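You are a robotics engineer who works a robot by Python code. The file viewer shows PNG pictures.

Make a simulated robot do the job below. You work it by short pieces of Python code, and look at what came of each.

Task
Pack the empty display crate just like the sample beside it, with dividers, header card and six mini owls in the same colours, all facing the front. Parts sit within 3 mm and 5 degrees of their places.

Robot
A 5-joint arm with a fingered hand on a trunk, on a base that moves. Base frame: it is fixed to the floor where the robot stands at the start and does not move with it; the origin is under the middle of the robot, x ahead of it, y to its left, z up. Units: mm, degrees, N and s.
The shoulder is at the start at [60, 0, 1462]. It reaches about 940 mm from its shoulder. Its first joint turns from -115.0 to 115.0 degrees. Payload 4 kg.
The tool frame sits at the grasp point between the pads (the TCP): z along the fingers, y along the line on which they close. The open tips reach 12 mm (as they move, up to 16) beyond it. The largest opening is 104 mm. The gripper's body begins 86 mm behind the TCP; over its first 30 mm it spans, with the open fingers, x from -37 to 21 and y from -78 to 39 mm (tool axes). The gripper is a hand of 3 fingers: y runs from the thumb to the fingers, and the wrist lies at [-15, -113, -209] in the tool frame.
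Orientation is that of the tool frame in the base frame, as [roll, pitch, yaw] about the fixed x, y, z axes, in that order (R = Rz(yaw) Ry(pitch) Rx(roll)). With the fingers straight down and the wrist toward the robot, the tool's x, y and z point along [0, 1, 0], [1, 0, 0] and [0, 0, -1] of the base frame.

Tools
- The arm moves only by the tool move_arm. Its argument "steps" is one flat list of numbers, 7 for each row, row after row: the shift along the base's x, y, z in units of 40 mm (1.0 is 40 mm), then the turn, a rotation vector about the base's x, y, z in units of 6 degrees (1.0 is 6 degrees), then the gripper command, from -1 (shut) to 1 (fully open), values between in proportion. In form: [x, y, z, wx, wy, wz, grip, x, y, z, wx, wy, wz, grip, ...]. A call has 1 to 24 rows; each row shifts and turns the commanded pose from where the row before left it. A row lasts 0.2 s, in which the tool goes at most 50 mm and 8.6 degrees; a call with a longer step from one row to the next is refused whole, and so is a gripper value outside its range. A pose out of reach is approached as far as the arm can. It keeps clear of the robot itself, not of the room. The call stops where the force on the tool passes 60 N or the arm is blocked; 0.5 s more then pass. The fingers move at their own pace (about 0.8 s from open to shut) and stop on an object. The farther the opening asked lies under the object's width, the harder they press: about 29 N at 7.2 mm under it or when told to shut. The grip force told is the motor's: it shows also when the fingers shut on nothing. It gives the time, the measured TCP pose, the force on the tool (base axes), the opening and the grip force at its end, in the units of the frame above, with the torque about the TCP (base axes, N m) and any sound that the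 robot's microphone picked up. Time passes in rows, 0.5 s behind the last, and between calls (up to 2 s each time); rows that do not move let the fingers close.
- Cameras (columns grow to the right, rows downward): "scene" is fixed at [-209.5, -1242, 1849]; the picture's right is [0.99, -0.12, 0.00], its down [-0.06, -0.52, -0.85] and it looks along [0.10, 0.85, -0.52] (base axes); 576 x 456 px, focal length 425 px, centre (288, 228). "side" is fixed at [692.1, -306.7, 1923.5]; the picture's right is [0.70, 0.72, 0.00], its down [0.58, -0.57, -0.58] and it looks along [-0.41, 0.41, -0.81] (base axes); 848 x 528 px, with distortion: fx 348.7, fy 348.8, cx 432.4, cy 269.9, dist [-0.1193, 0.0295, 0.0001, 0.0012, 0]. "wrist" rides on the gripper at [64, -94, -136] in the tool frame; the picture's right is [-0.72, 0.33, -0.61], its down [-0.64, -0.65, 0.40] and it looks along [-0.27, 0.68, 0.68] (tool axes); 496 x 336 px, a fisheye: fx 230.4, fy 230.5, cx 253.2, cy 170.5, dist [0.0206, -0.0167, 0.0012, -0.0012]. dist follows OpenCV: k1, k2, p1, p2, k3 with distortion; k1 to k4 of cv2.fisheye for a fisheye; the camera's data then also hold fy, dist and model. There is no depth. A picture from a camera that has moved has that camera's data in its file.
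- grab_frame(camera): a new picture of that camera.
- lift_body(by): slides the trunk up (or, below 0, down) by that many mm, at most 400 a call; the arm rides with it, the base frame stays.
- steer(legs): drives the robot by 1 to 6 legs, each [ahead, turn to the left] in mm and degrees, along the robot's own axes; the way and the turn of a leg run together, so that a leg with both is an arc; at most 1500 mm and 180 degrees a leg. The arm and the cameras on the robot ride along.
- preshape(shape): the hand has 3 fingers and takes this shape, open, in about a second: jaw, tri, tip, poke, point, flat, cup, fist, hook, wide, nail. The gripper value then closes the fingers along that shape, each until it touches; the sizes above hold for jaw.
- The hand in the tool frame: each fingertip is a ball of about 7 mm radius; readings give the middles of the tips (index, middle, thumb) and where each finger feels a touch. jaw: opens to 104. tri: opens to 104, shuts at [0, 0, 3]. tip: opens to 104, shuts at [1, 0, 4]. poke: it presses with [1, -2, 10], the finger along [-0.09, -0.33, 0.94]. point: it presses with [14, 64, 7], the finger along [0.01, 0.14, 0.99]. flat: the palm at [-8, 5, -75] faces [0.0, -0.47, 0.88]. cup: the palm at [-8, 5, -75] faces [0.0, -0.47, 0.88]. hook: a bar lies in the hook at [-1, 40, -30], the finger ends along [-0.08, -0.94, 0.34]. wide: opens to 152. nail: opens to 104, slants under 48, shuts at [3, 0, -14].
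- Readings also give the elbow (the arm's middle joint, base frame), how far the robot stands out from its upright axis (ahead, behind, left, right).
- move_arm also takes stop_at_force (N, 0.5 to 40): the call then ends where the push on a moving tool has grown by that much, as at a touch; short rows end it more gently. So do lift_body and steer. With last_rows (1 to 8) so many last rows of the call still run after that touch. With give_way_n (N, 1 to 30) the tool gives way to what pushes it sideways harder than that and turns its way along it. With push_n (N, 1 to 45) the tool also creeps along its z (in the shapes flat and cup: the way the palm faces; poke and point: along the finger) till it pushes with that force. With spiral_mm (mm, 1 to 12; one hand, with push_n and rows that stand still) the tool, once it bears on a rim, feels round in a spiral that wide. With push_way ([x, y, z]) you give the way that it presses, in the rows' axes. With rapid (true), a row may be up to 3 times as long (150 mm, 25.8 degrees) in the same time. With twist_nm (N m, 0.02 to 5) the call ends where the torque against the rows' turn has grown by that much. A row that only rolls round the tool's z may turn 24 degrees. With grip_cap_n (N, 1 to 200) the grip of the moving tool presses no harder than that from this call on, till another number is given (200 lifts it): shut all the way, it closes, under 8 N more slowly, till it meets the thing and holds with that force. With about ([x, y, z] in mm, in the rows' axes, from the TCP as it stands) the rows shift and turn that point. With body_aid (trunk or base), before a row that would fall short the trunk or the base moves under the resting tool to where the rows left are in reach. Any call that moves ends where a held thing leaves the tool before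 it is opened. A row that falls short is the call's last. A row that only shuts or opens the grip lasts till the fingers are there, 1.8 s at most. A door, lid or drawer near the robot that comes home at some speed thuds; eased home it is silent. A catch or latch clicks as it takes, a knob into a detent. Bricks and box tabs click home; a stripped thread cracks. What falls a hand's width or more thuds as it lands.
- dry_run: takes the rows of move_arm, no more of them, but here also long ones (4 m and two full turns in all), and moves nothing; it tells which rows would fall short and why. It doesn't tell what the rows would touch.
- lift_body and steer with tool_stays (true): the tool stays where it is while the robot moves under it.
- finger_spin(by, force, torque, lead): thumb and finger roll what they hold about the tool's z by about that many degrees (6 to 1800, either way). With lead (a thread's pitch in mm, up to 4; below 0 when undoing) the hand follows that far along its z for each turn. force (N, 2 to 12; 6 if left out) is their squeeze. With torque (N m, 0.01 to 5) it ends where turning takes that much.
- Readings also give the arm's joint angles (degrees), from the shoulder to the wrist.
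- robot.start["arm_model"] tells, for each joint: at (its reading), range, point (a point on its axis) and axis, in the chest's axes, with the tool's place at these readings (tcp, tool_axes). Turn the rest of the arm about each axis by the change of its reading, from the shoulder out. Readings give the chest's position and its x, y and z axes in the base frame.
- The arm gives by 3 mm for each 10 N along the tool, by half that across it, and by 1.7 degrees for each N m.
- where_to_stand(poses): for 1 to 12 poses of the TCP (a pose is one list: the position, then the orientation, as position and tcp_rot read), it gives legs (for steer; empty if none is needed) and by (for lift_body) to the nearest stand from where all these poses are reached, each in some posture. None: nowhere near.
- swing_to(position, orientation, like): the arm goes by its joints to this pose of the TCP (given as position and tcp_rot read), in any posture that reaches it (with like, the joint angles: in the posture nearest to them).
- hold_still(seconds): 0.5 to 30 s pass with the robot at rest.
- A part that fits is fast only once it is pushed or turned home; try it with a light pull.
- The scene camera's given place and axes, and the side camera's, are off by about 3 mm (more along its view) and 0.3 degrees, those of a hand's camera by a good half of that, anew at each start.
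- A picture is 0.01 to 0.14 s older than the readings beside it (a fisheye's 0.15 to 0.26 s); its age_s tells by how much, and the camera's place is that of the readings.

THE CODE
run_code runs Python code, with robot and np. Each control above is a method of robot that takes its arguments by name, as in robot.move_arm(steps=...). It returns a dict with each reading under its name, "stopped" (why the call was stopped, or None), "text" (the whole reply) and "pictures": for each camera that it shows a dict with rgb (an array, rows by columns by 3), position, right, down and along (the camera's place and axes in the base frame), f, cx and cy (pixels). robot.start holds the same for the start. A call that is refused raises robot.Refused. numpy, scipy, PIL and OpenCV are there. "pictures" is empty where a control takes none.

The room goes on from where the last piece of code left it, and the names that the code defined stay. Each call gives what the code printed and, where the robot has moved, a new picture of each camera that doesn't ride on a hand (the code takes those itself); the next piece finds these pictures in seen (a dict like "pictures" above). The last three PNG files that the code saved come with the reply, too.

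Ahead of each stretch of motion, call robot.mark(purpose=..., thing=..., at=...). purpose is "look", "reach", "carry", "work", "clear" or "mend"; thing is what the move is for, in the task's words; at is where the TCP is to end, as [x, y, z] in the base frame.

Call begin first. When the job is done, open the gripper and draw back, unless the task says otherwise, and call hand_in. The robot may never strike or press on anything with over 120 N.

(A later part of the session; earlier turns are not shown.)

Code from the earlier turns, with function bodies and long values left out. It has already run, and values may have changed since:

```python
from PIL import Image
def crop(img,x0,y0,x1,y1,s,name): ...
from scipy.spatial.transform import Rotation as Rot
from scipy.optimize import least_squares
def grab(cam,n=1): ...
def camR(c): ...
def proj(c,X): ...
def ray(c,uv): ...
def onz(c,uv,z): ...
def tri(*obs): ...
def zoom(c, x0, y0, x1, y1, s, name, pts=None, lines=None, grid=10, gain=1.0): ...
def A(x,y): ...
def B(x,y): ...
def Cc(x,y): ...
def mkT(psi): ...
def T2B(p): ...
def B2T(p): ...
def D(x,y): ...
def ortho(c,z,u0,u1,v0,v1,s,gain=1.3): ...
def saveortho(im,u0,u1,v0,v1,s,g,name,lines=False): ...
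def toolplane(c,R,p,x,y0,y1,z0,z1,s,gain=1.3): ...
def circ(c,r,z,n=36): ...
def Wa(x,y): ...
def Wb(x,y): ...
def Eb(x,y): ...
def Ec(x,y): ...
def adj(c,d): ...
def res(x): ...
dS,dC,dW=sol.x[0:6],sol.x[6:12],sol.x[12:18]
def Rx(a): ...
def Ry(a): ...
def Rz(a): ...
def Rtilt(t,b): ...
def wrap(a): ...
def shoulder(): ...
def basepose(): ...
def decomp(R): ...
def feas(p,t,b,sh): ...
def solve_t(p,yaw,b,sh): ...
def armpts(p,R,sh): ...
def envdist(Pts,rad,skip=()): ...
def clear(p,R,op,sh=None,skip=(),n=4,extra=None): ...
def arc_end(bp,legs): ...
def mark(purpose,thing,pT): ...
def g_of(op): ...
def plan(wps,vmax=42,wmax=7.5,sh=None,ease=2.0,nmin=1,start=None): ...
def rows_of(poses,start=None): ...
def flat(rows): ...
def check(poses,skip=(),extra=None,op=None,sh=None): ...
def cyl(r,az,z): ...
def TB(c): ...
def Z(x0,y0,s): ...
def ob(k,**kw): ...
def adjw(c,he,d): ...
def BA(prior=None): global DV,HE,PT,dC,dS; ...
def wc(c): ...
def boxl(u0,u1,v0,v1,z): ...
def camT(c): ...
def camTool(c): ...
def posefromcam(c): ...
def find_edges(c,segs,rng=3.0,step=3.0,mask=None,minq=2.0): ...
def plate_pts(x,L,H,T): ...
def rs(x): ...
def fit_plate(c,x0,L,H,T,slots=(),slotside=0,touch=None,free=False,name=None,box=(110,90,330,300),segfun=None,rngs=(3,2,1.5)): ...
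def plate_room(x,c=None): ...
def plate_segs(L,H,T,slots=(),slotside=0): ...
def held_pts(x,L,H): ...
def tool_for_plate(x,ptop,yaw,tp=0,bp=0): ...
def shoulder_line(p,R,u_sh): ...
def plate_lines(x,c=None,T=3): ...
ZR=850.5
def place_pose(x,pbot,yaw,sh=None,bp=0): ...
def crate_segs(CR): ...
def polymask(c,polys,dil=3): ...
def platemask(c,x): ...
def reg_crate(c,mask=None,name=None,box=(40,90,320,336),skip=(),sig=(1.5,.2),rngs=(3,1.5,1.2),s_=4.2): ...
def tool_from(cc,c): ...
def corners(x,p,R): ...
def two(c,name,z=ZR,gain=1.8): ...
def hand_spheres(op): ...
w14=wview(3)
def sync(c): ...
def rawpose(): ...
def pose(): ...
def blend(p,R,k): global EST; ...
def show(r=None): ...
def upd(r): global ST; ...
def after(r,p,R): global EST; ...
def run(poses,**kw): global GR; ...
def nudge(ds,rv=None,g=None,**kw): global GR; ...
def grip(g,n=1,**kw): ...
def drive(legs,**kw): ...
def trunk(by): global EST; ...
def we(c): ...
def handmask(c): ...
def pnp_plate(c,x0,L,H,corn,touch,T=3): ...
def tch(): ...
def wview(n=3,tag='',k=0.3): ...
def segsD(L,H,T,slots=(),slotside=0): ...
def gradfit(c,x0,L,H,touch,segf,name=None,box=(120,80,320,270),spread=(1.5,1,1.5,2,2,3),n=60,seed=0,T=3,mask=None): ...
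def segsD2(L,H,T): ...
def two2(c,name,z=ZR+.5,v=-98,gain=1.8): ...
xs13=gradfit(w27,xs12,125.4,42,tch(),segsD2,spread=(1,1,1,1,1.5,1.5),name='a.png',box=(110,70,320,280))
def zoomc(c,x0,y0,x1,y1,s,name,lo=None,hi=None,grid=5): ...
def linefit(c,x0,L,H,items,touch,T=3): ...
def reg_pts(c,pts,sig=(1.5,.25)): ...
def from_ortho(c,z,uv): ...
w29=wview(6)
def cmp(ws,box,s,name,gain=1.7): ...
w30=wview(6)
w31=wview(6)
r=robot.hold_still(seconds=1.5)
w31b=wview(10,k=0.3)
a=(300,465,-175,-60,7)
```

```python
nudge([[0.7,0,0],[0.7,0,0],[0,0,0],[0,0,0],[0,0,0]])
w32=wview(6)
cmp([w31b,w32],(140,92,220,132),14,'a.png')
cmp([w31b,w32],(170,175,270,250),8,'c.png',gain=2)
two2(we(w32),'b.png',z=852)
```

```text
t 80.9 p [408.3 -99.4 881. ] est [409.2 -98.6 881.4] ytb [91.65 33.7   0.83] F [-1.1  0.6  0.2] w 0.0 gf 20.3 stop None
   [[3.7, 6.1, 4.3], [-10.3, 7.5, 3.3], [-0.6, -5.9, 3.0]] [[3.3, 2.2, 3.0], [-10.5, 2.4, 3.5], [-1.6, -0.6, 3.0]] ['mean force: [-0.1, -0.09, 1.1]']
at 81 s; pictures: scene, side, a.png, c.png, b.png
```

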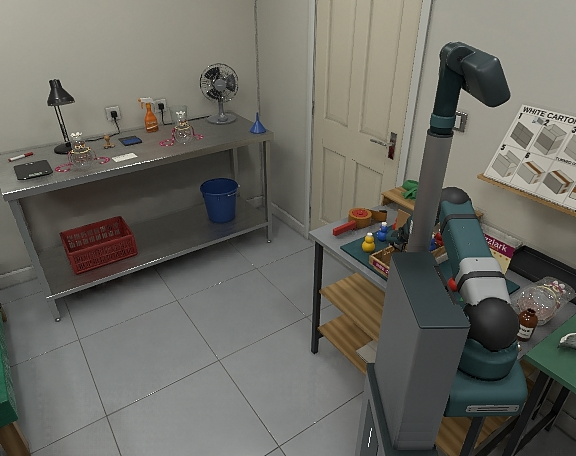

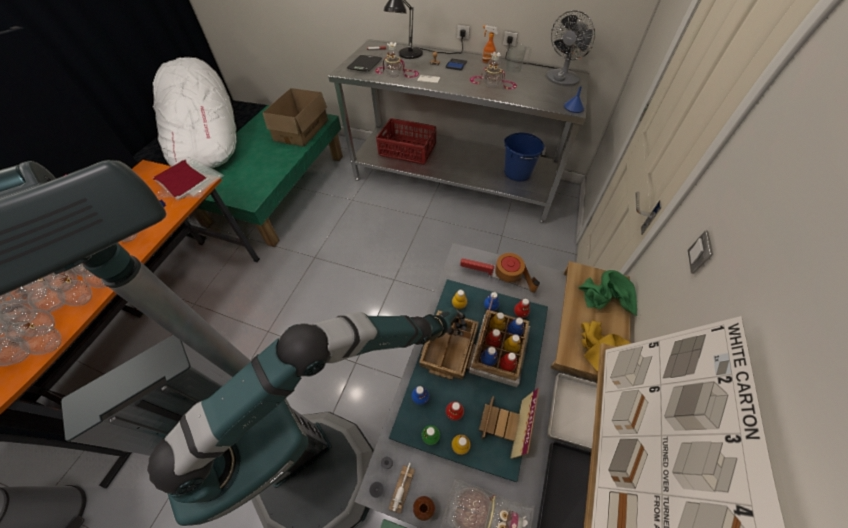

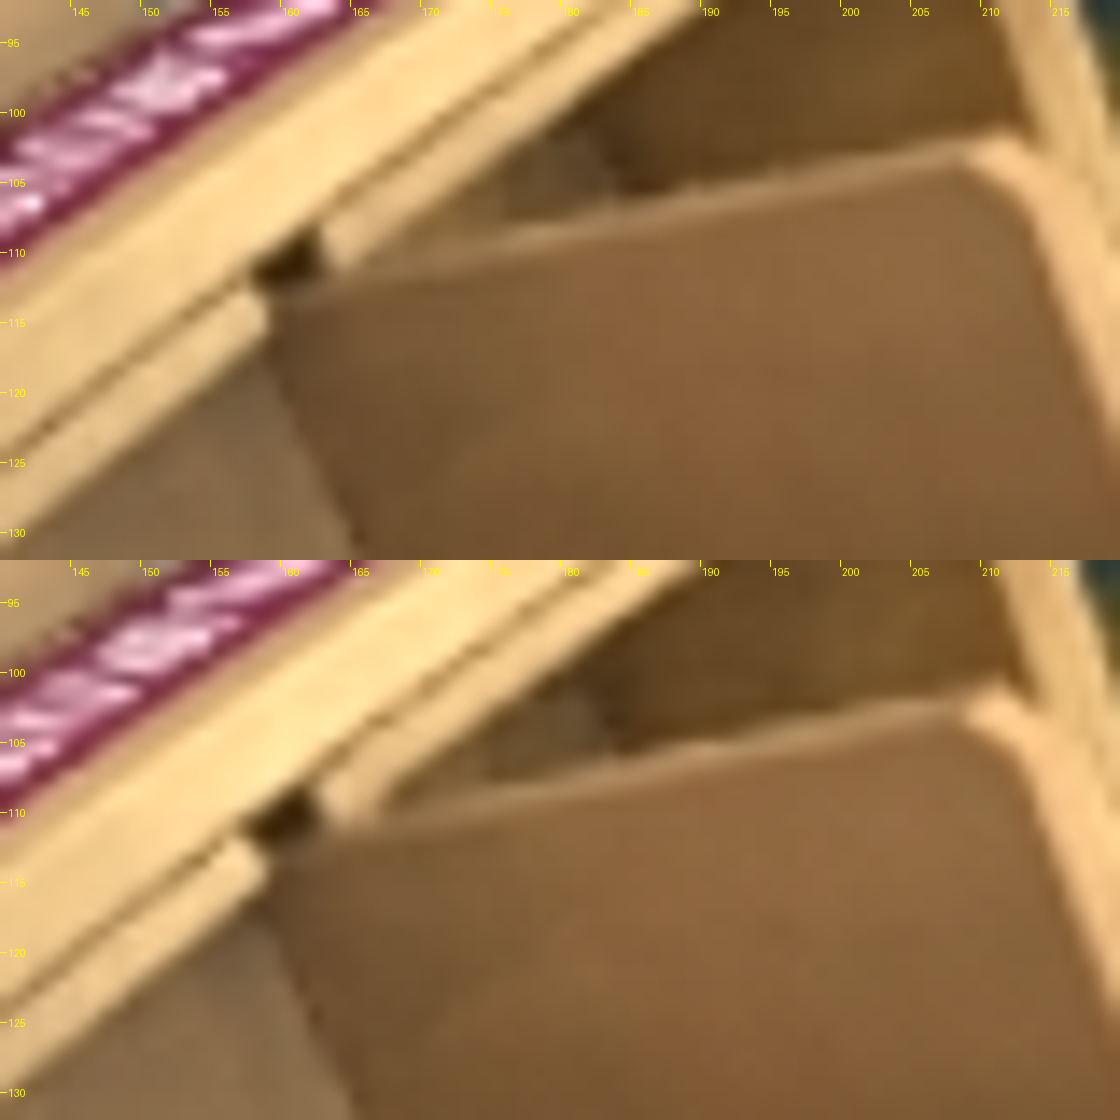

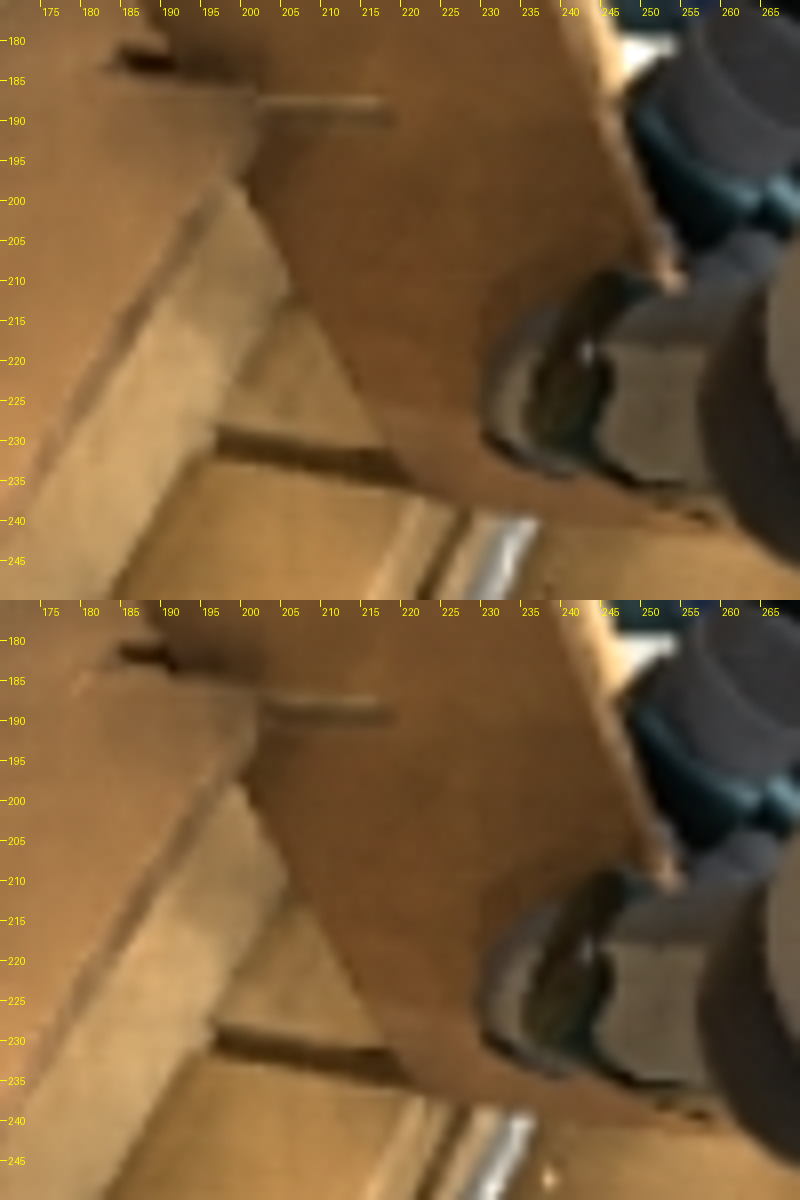

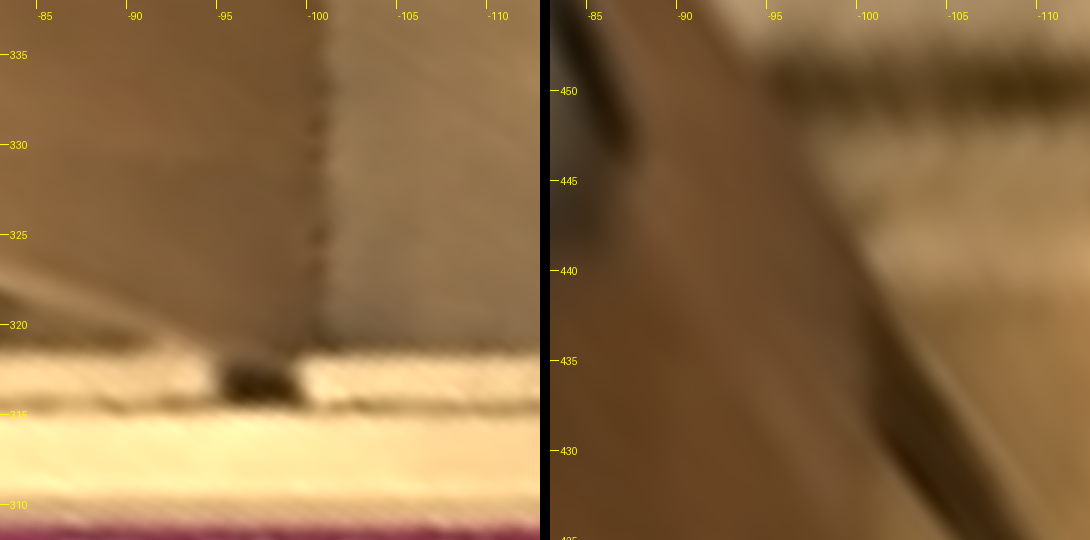

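```python
w32b=wview(12,k=0.3)
I=Image.new('RGB',(1200,1200))
for i,(bx) in enumerate([(66,155,106,195),(172,275,212,315),(142,95,182,135),(110,228,170,288)]):
    zoomc(w32b,*bx,600/(bx[2]-bx[0]),'t1.png',lo=np.zeros(3),hi=np.array([190,150,100]));I.paste(Image.open('t1.png'),(600*(i%2),600*(i//2)))
import os;os.remove('t1.png');I.save('a.png')
Ls=124.6;h=Ls/2
it=[(((-h,-1.5,42),(h,-1.5,42)),[(158.8,117),(161,121.5),(166,131),(184.5,170),(189.5,179),(201,199),(206,208),(214.5,224),(219,232)]),
 (((-h,-1.5,0),(h,-1.5,0)),[(214,110),(222,131),(236,169),(243.5,187),(249,202)]),
 (((h,-1.5,0),(h,-1.5,42)),[(168,112),(190,107.6),(206,104.4)]),
 (((-h,-1.5,0),(-h,-1.5,42)),[(223,236.7),(229,238),(238,239.6),(257,242)])]
xs16=linefit(w31b,xs13,Ls,42,it,[-2,0.6,3])
cc=reg_pts(w31b,[((317.8,-96.3,ZR),from_ortho(w31b,852,(314.7,-97.6))),((317.8,-159,ZR),from_ortho(w31b,852,(314.7,-159.8))),((444.8,-159,ZR),from_ortho(w31b,852,(442.4,-160.1)))])
print(corners(xs16,*tool_from(cc,w31b)).round(1))
p,R=tool_from(cc,w31b);print(p,np.round(decomp(R@Rot.from_rotvec(np.radians(xs16[3:6])).as_matrix()),2))
```

```text
lines [ 18.47   1.95 -24.7    1.64  33.36   1.5 ] sd [0.13 0.39 0.36 0.35 0.25 0.21] [-0.1  0.1  1.1 -1.2 -0.7  0.8  0.8 -0.5 -0.9 -0.6  0.1 -0.5  1.   0.4
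 -0.3 -0.3  0.3  0.9  0.  -0.5  0.1 -0.2]
reg [ 3.26  0.58 -1.34  0.12  0.12  0.08] [ 0.2  0.  -0.1  0.2 -0.2 -0.3]
[[319.8 -96.6 848.4]
 [444.4 -96.8 848.8]
 [319.7 -96.4 890.4]
 [444.3 -96.6 890.8]]
[411.05914745 -97.40024819 880.18547862] [89.93  0.19 -0.25]
at 81 s; pictures: a.png
```

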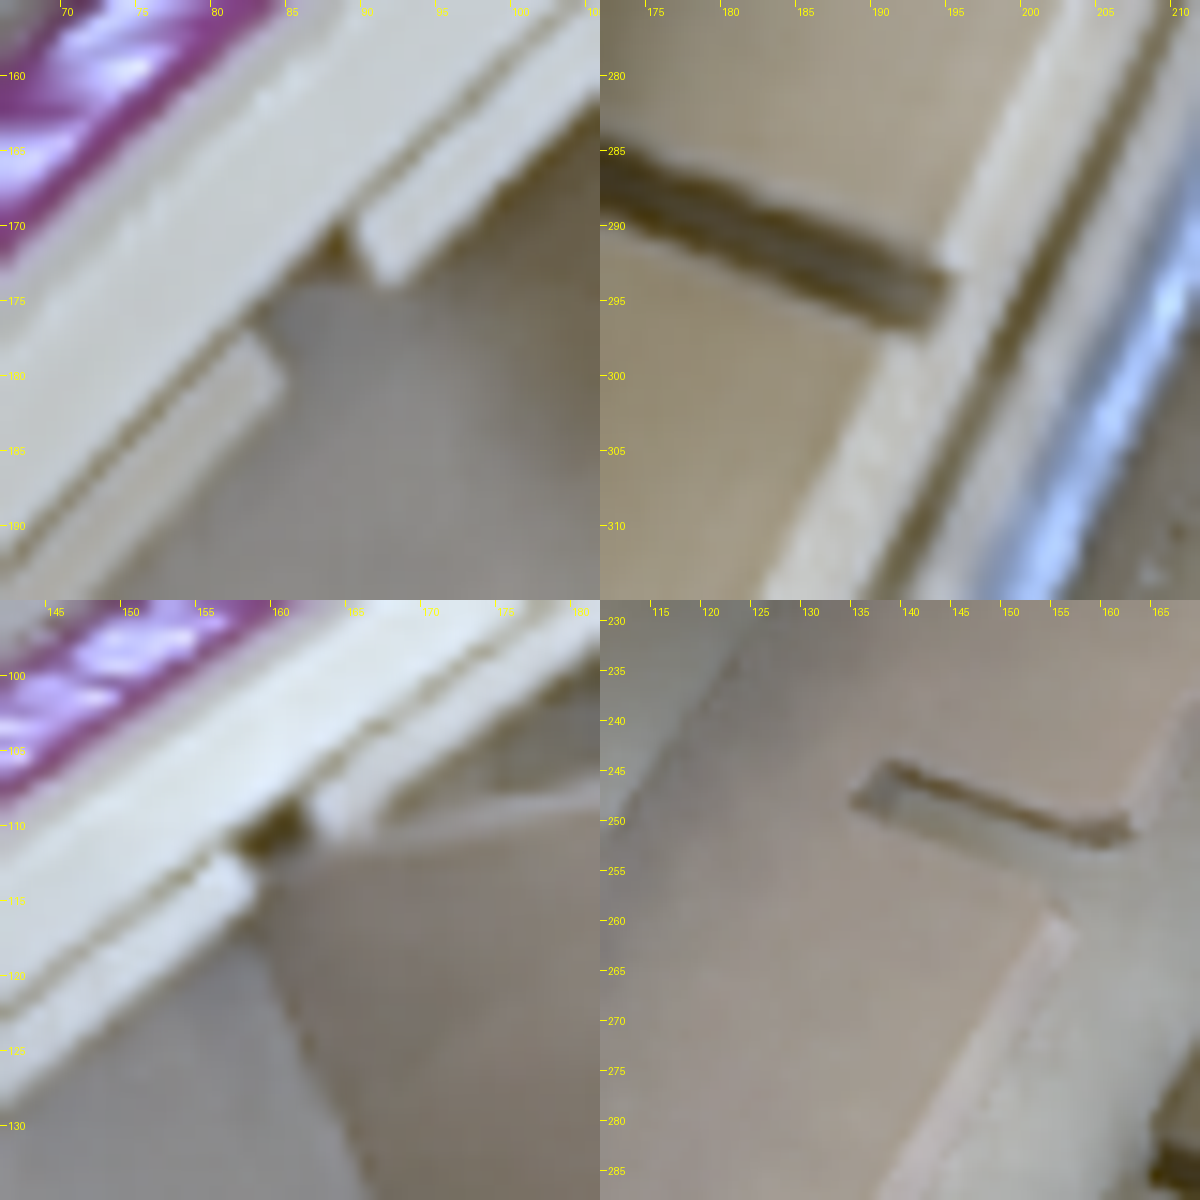

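```python
def linefit2(c,x0,items,touch,prior=(124,3,42.5,3),T=3):
    ct=camTool(c)
    def rs(x):
        L,H=x[6:8];P_=plate_pts(x,L,H,T);r=[]
        ed={'bot':((-L/2,-1.5,H),(L/2,-1.5,H)),'top':((-L/2,-1.5,0),(L/2,-1.5,0)),'topb':((-L/2,1.5,0),(L/2,1.5,0)),'left':((L/2,-1.5,0),(L/2,-1.5,H)),'leftb':((L/2,1.5,0),(L/2,1.5,H)),'right':((-L/2,-1.5,0),(-L/2,-1.5,H)),'slot':((0,-1.5,0),(0,-1.5,H))}
        for k,pts in items.items():
            a,b=ed[k];n=np.cross(P_(*a)-ct['position'],P_(*b)-ct['position']);n/=np.linalg.norm(n)
            r+=list(ray(ct,np.array(pts,float))@n*230/.4)
        R=Rot.from_rotvec(np.radians(x[3:6])).as_matrix()
        return np.r_[r,(np.array(touch)-x[:3])@R[:,1]/.5,(L-prior[0])/prior[1],(H-prior[2])/prior[3]]
    s=least_squares(rs,np.array(x0,float));print('lines',s.x.round(2),'sd',np.sqrt(np.diag(np.linalg.inv(s.jac.T@s.jac))).round(2),'chi',round(2*s.cost,1));return s.x
it31=dict(bot=it[0][1],top=it[1][1],left=it[2][1],right=it[3][1],slot=[(205,189.2),(216,189.1)])
for pr in((124,5,42.5,5),(123,.1,43,.1),(125.4,.1,42,.1)):
    x=linefit2(w31b,xs16,it31,[-2,0.6,3],pr);print(corners(x,*tool_from(cc,w31b)).round(1)[:2])
# sizes from the rack views, by edges
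zoomc(w14,95,85,200,250,7,'a.png',lo=np.zeros(3),hi=np.array([170,140,110]),grid=10)
C3=grab('scene',6);S7=grab('side',6)
I=Image.new('RGB',(1400,700));zoom(adj(C3,dC),365,215,415,265,14,'t1.png',gain=1.5,lines=plate_lines(xs16));I.paste(Image.open('t1.png'),(0,0))
zoom(adj(S7,dS),425,305,475,355,14,'t1.png',gain=1.5,lines=plate_lines(xs16));I.paste(Image.open('t1.png'),(700,0));os.remove('t1.png');I.save('b.png')
```

```text
lines [ 18.37   1.81 -24.73   1.95  33.61   1.11 124.9   41.6 ] sd [0.36 0.53 0.6  0.83 0.44 0.55 0.9  0.78] chi 13.2
[[319.6 -97.4 849.1]
 [444.4 -96.9 849. ]]
lines [ 18.67   1.47 -25.53   0.8   32.56   2.5  123.03  42.97] sd [0.12 0.51 0.45 0.41 0.28 0.22 0.1  0.1 ] chi 22.4
[[320.6 -95.6 847.2]
 [443.6 -97.3 849.2]]
lines [ 18.14   1.93 -24.5    1.57  33.59   1.22 125.4   41.99] sd [0.12 0.5  0.45 0.42 0.27 0.22 0.1  0.1 ] chi 13.6
[[319.6 -97.  848.7]
 [445.  -96.5 848.6]]
at 81 s; pictures: a.png, b.png
```

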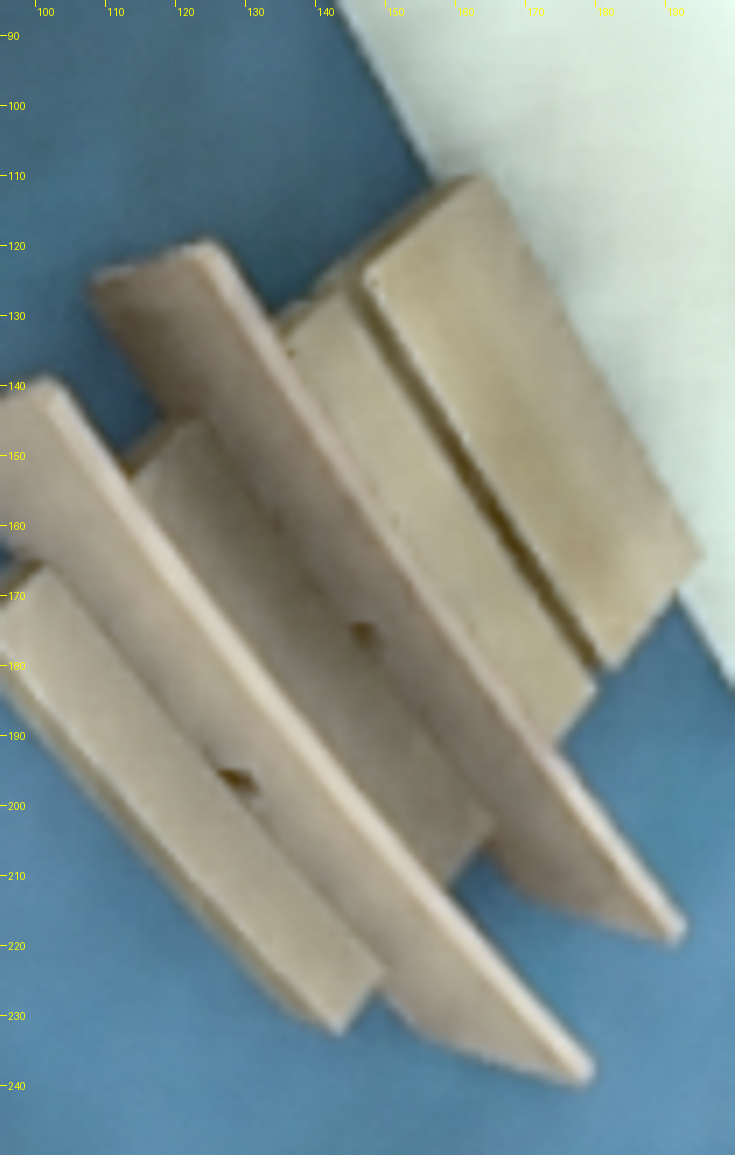

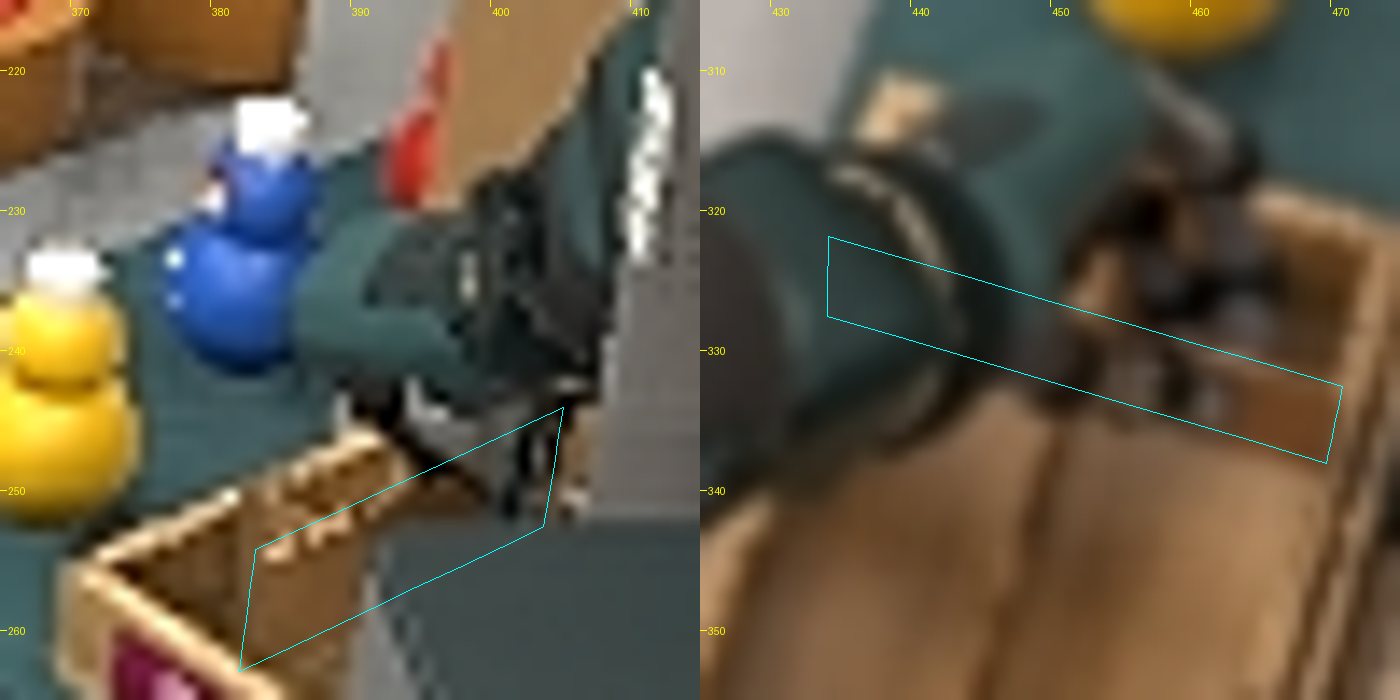

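```python
mark('mend','short divider',[405,-97,892])
nudge([[-0.5,0,4],[-0.7,0.5,4],[-1.5,1,4],[-1.5,0.3,0],[0,0,0]])
w33=wview(6)
cmp([w29,w33],(140,92,220,132),14,'a.png')
two2(we(w33),'b.png',z=852)
```

```text
t 82.4 p [404.7 -97.4 892.5] est [404.8 -96.6 893.6] ytb [91.9  33.7   0.75] F [ 0.5 -0.6  0.3] w 0.0 gf 20.0 stop None
   [[3.7, 6.1, 4.3], [-10.3, 7.5, 3.3], [-0.6, -5.9, 3.0]] [[3.2, 1.3, 3.0], [-10.6, 1.7, 2.8], [-1.0, -1.0, 2.5]] []
at 82 s; pictures: scene, side, a.png, b.png
```

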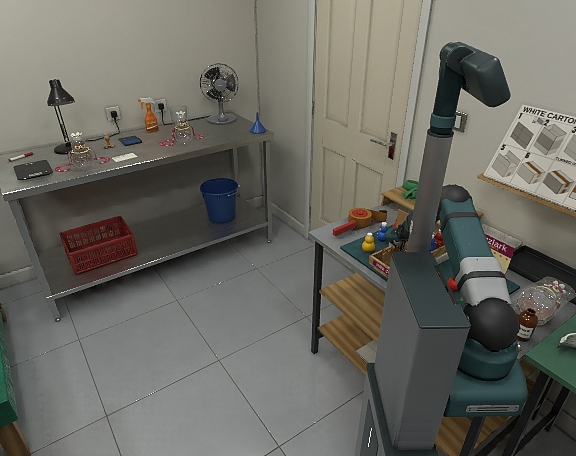

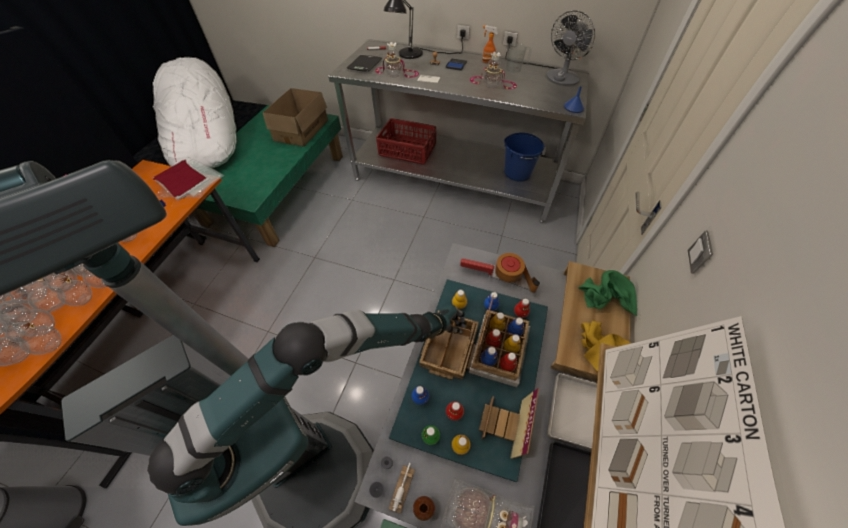

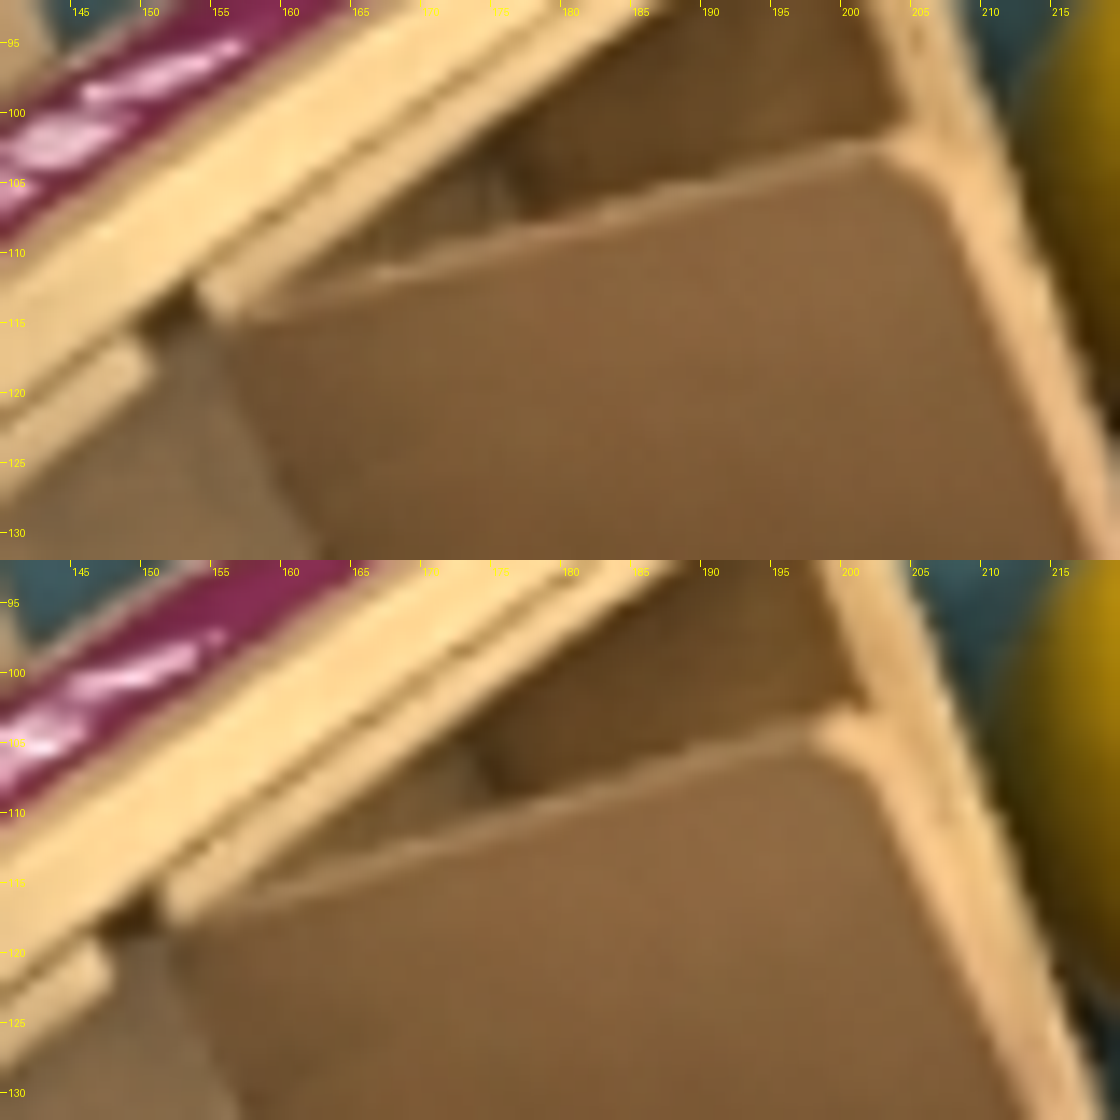

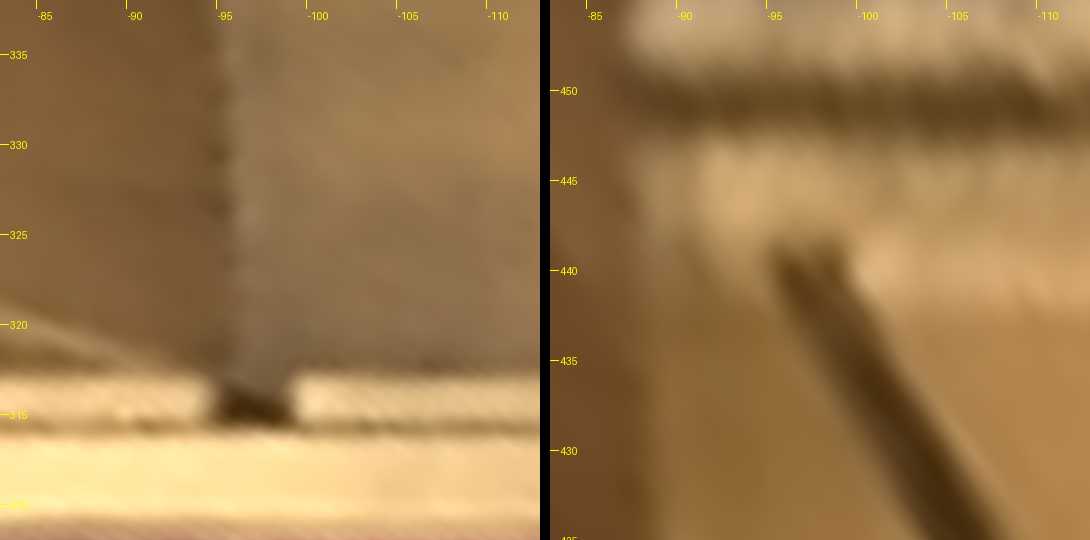

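```python
mark('work','short divider',[408.5,-98.5,850])
nudge([[0,0,1.5],[-1.4,-1.0,0],[0,0,-1.5],[0,0,-1.3],[0,-0.8,-0.2],[0,-0.7,-0.2],[0.1,0,-1.2],[0.1,0.2,-1.3]])
w34=wview(6)
cmp([w33,w34],(140,92,220,132),14,'a.png')
two2(we(w34),'b.png',z=852)
```

```text
t 84.3 p [403.8 -99.6 889.4] est [403.7 -99.1 889.3] ytb [91.95 33.5   0.83] F [ 0.2 -0.2 -0.2] w 0.0 gf 19.3 stop None
   [[3.7, 6.1, 4.3], [-10.3, 7.5, 3.3], [-0.6, -5.9, 3.0]] [[2.6, 1.9, 2.3], [-11.0, 1.8, 3.8], [-1.3, -0.4, 3.1]] []
at 84 s; pictures: scene, side, a.png, b.png
```

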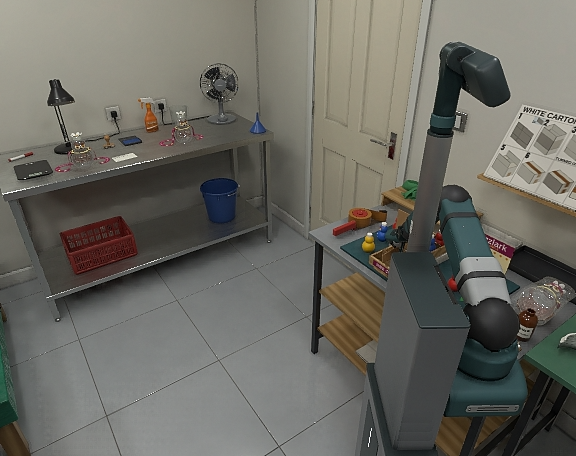

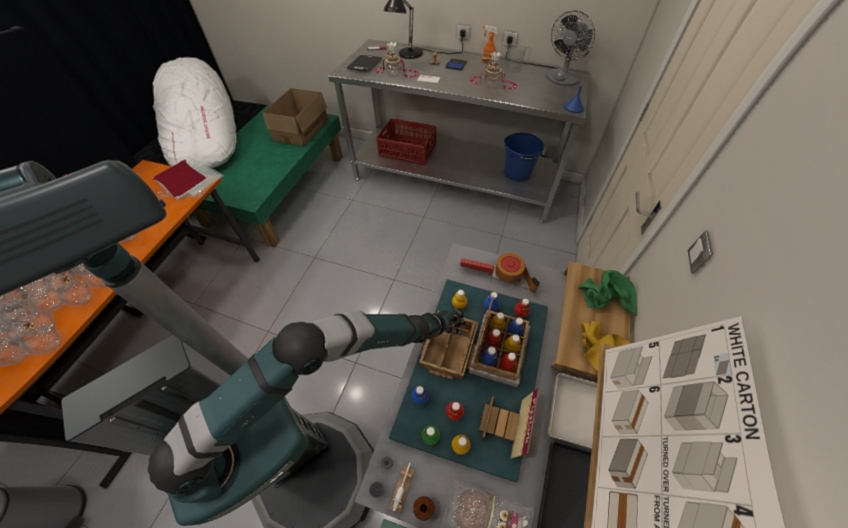

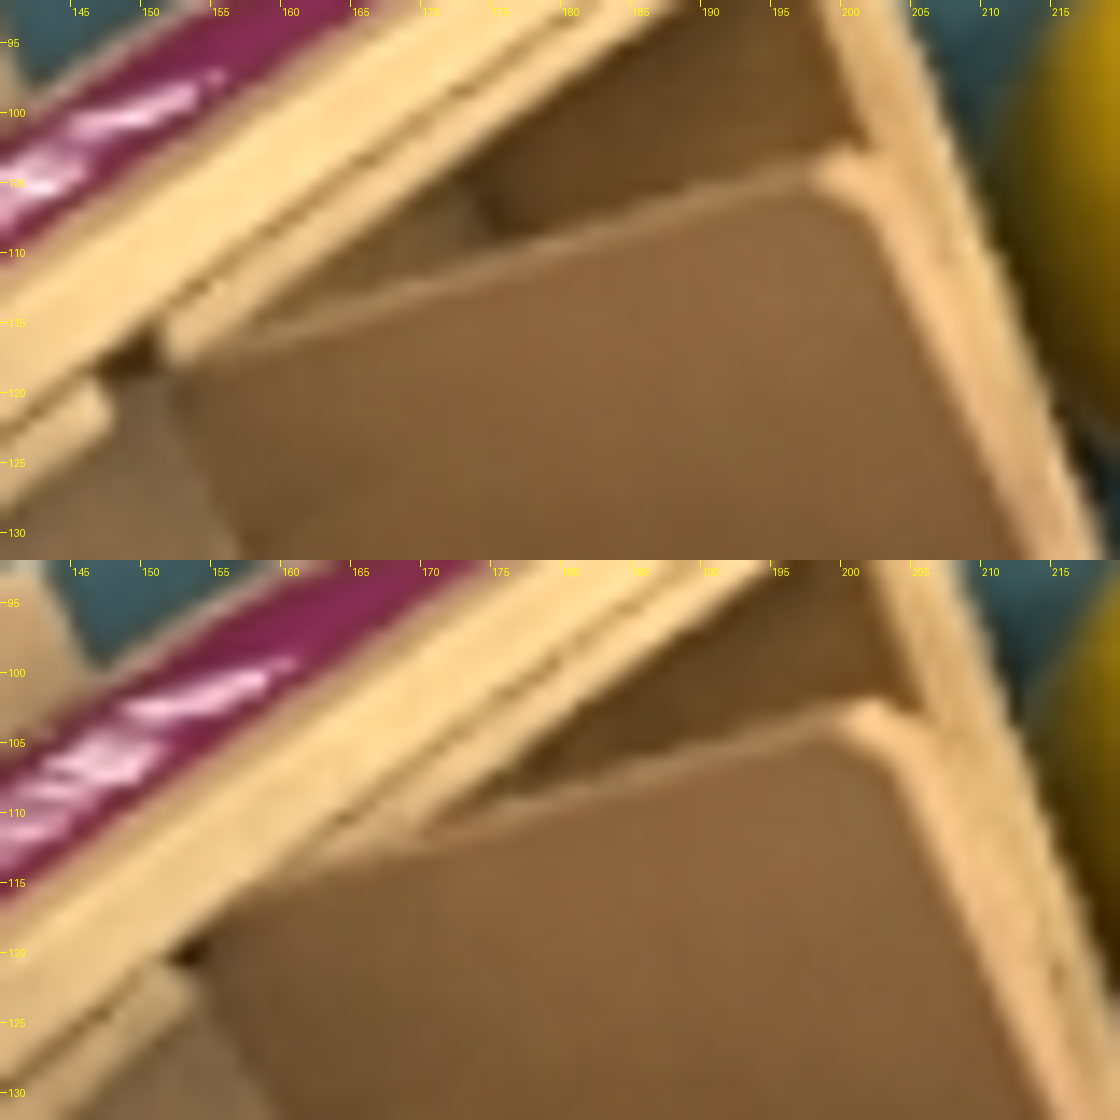

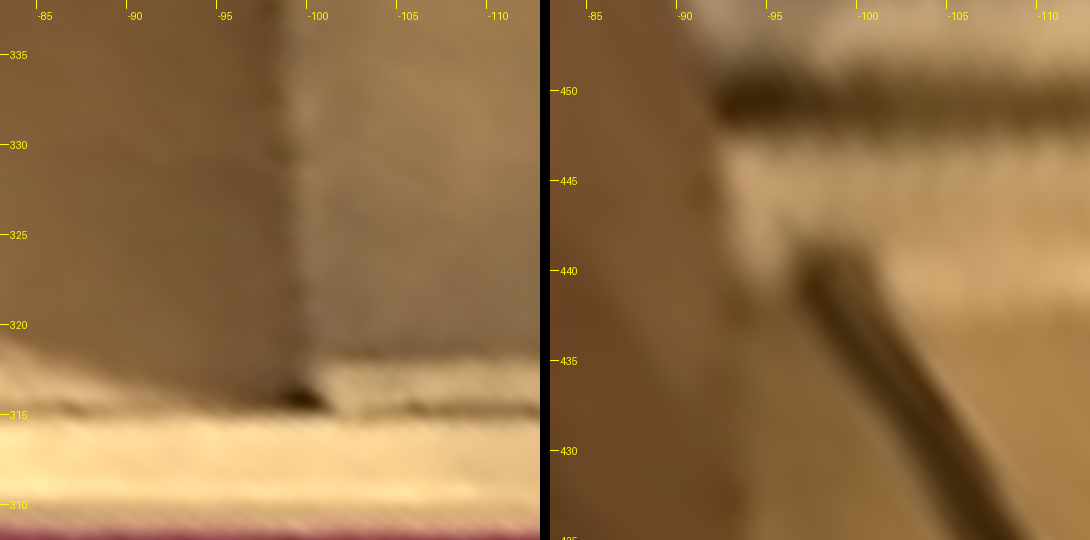

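```python
w34b=wview(10)
zoomc(w34b,140,100,190,135,22,'a.png',lo=np.array([20,10,0.]),hi=np.array([170,140,95.]))
zoomc(w33,140,100,190,135,22,'b.png',lo=np.array([20,10,0.]),hi=np.array([170,140,95.]))
a=(300,465,-175,-60,7)
saveortho(ortho(we(w34b),852,*a,gain=1.8),*a,10,'c.png')
for w in (w32b,w33,w34,w34b): print(posefromcam(w)[0].round(1),np.round(decomp(posefromcam(w)[1]),2),w['pose'][0].round(1))
```

```text
[408.8 -97.8 882.4] [91.74 33.58  0.7 ] [409.  -98.2 881.9]
[405.3 -96.4 893.2] [91.92 33.57  0.77] [404.9 -96.6 893.5]
[402.9 -98.  890.8] [92.01 33.66  0.75] [403.5 -98.7 889.7]
[402.9 -98.  890.8] [92.01 33.66  0.75] [403.3 -98.5 890.1]
at 84 s; pictures: a.png, b.png, c.png
```

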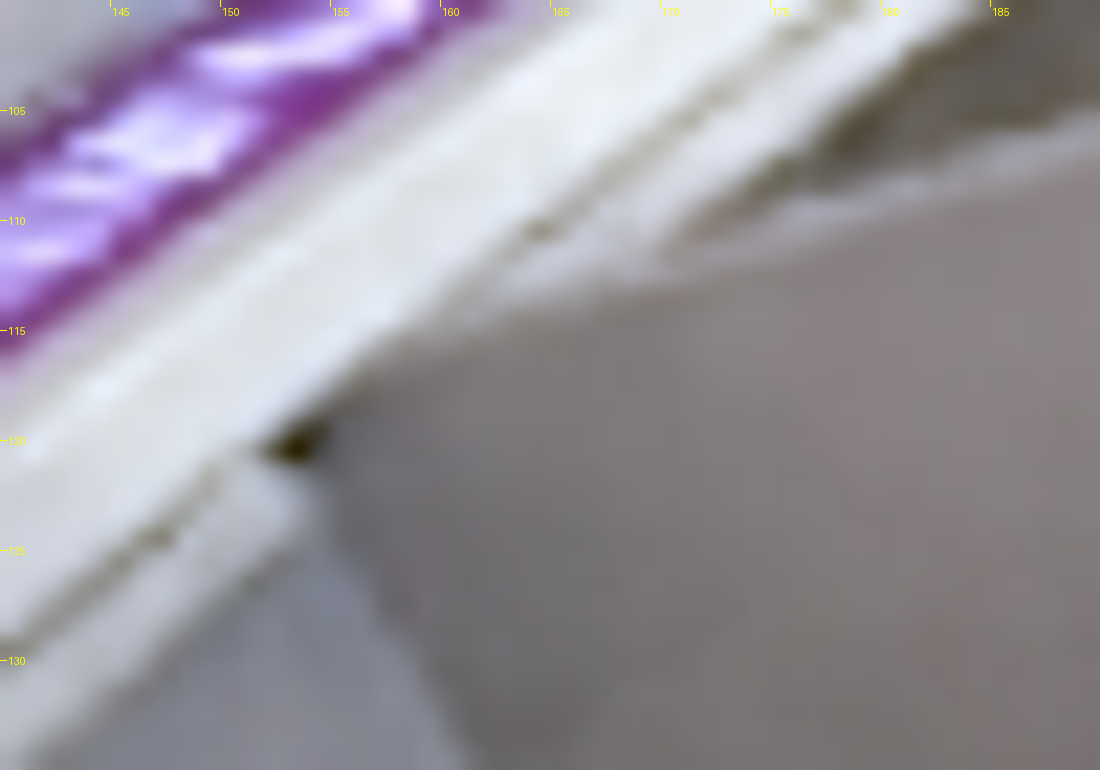

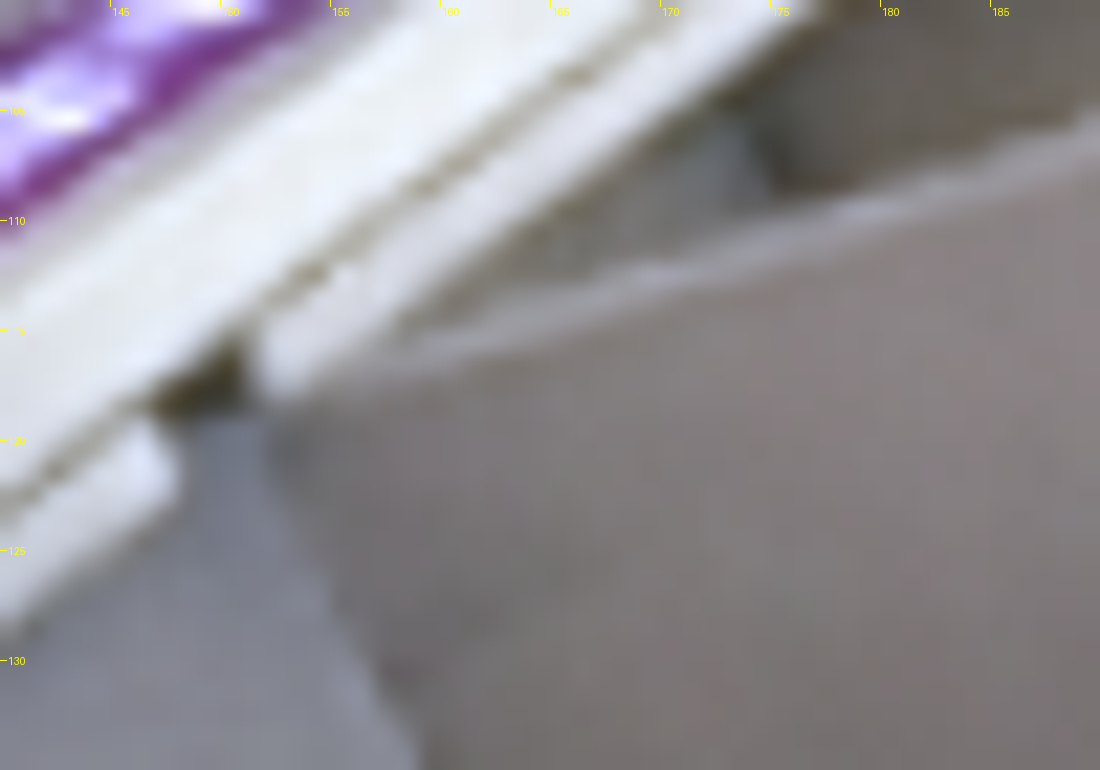

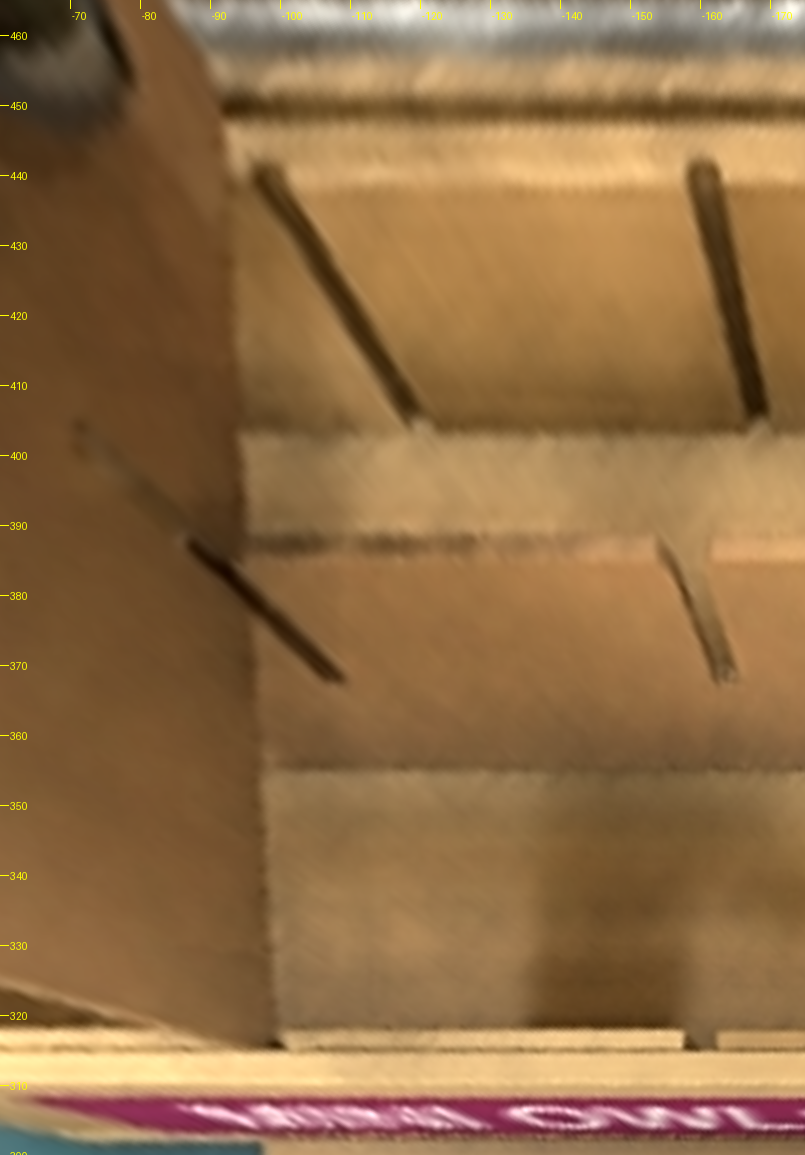

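```python
w35=wview(4,'w35'); show()
s35=grab('side',4); c35=grab('scene',4)
Image.fromarray(np.clip(w35['f32']*1.5,0,255).astype(np.uint8)).resize((1488,1008),Image.BICUBIC).save('a.png')
p,R=pose()
print(proj(adj(s35,dS),[403,-98,860]), proj(adj(c35,dC),[403,-98,860]))
```

```text
t 84.3 p [403.8 -99.6 889.4] est [403.2 -98.4 890.3] ytb [91.95 33.5   0.83] F [ 0.2 -0.2 -0.2] w 0.0 gf 19.3 stop None
[414.75507698 374.53861974] [416.27571409 285.00667468]
at 84 s; pictures: a.png
```

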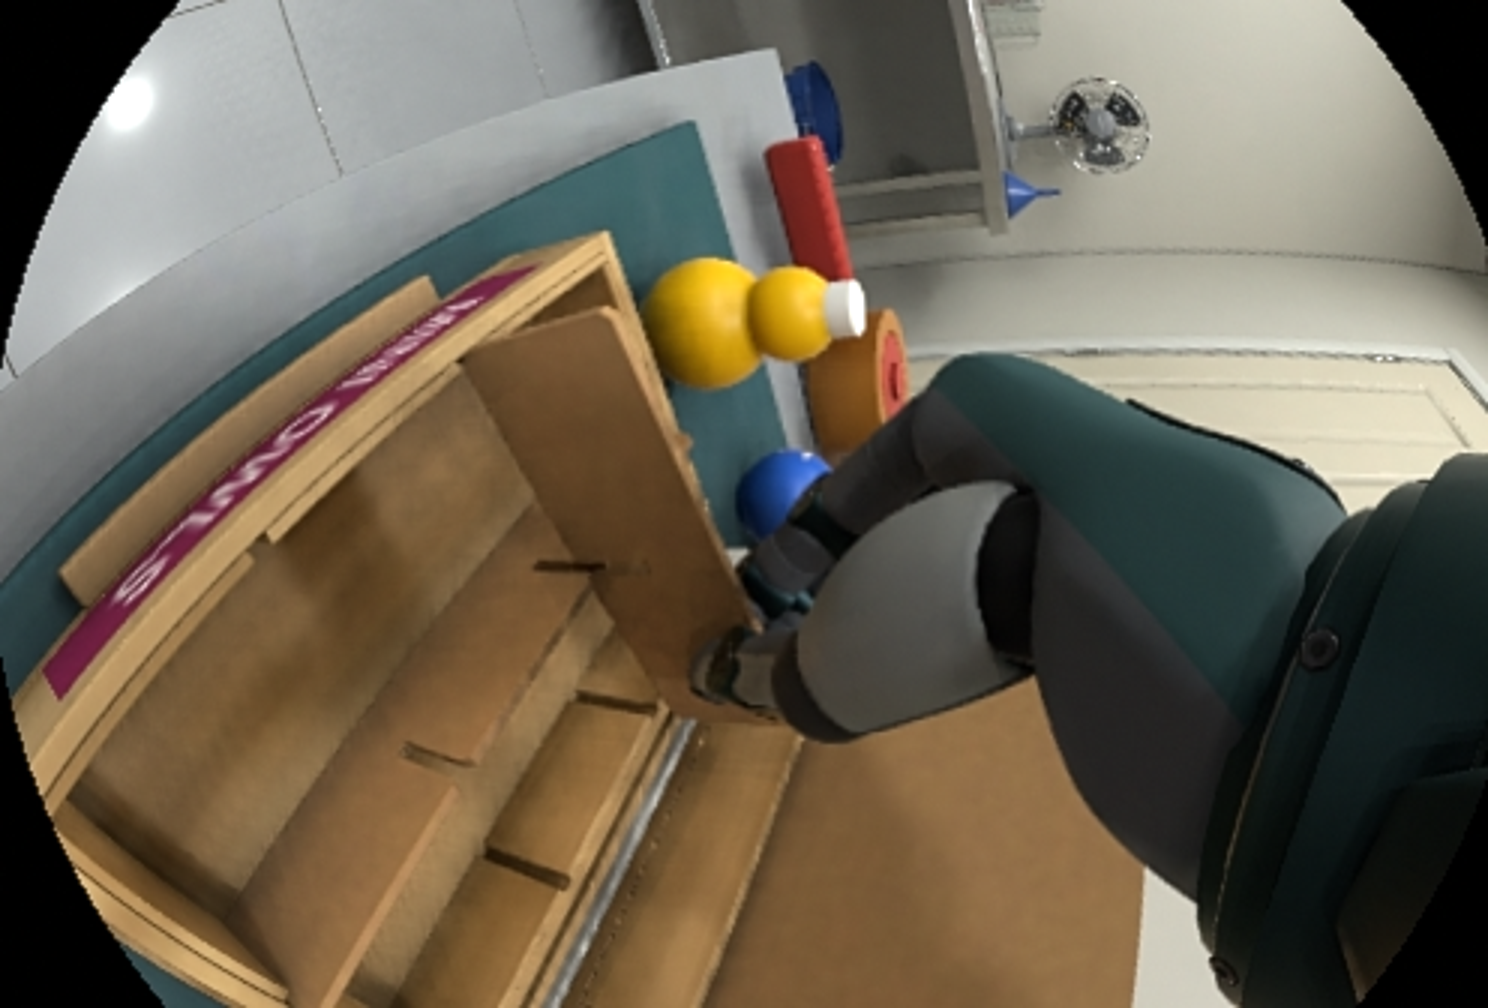

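```python
cmp([w35],(135,95,185,145),20,'a.png',gain=1.6)
Sx=adj(s35,dS);Cx=adj(c35,dC)
print(proj(Sx,T2B([381,-96,860])),proj(Cx,T2B([381,-96,860])))
u,v=proj(Sx,T2B([381,-96,860])).astype(int)
zoom(Sx,u-45,v-35,u+45,v+35,14,'b.png',gain=1.2)
cmp([w35],(175,170,245,250),14,'c.png',gain=1.8)
```

```text
[452.32453859 331.24924194] [393.36391211 255.48810596]
at 84 s; pictures: a.png, b.png, c.png
```

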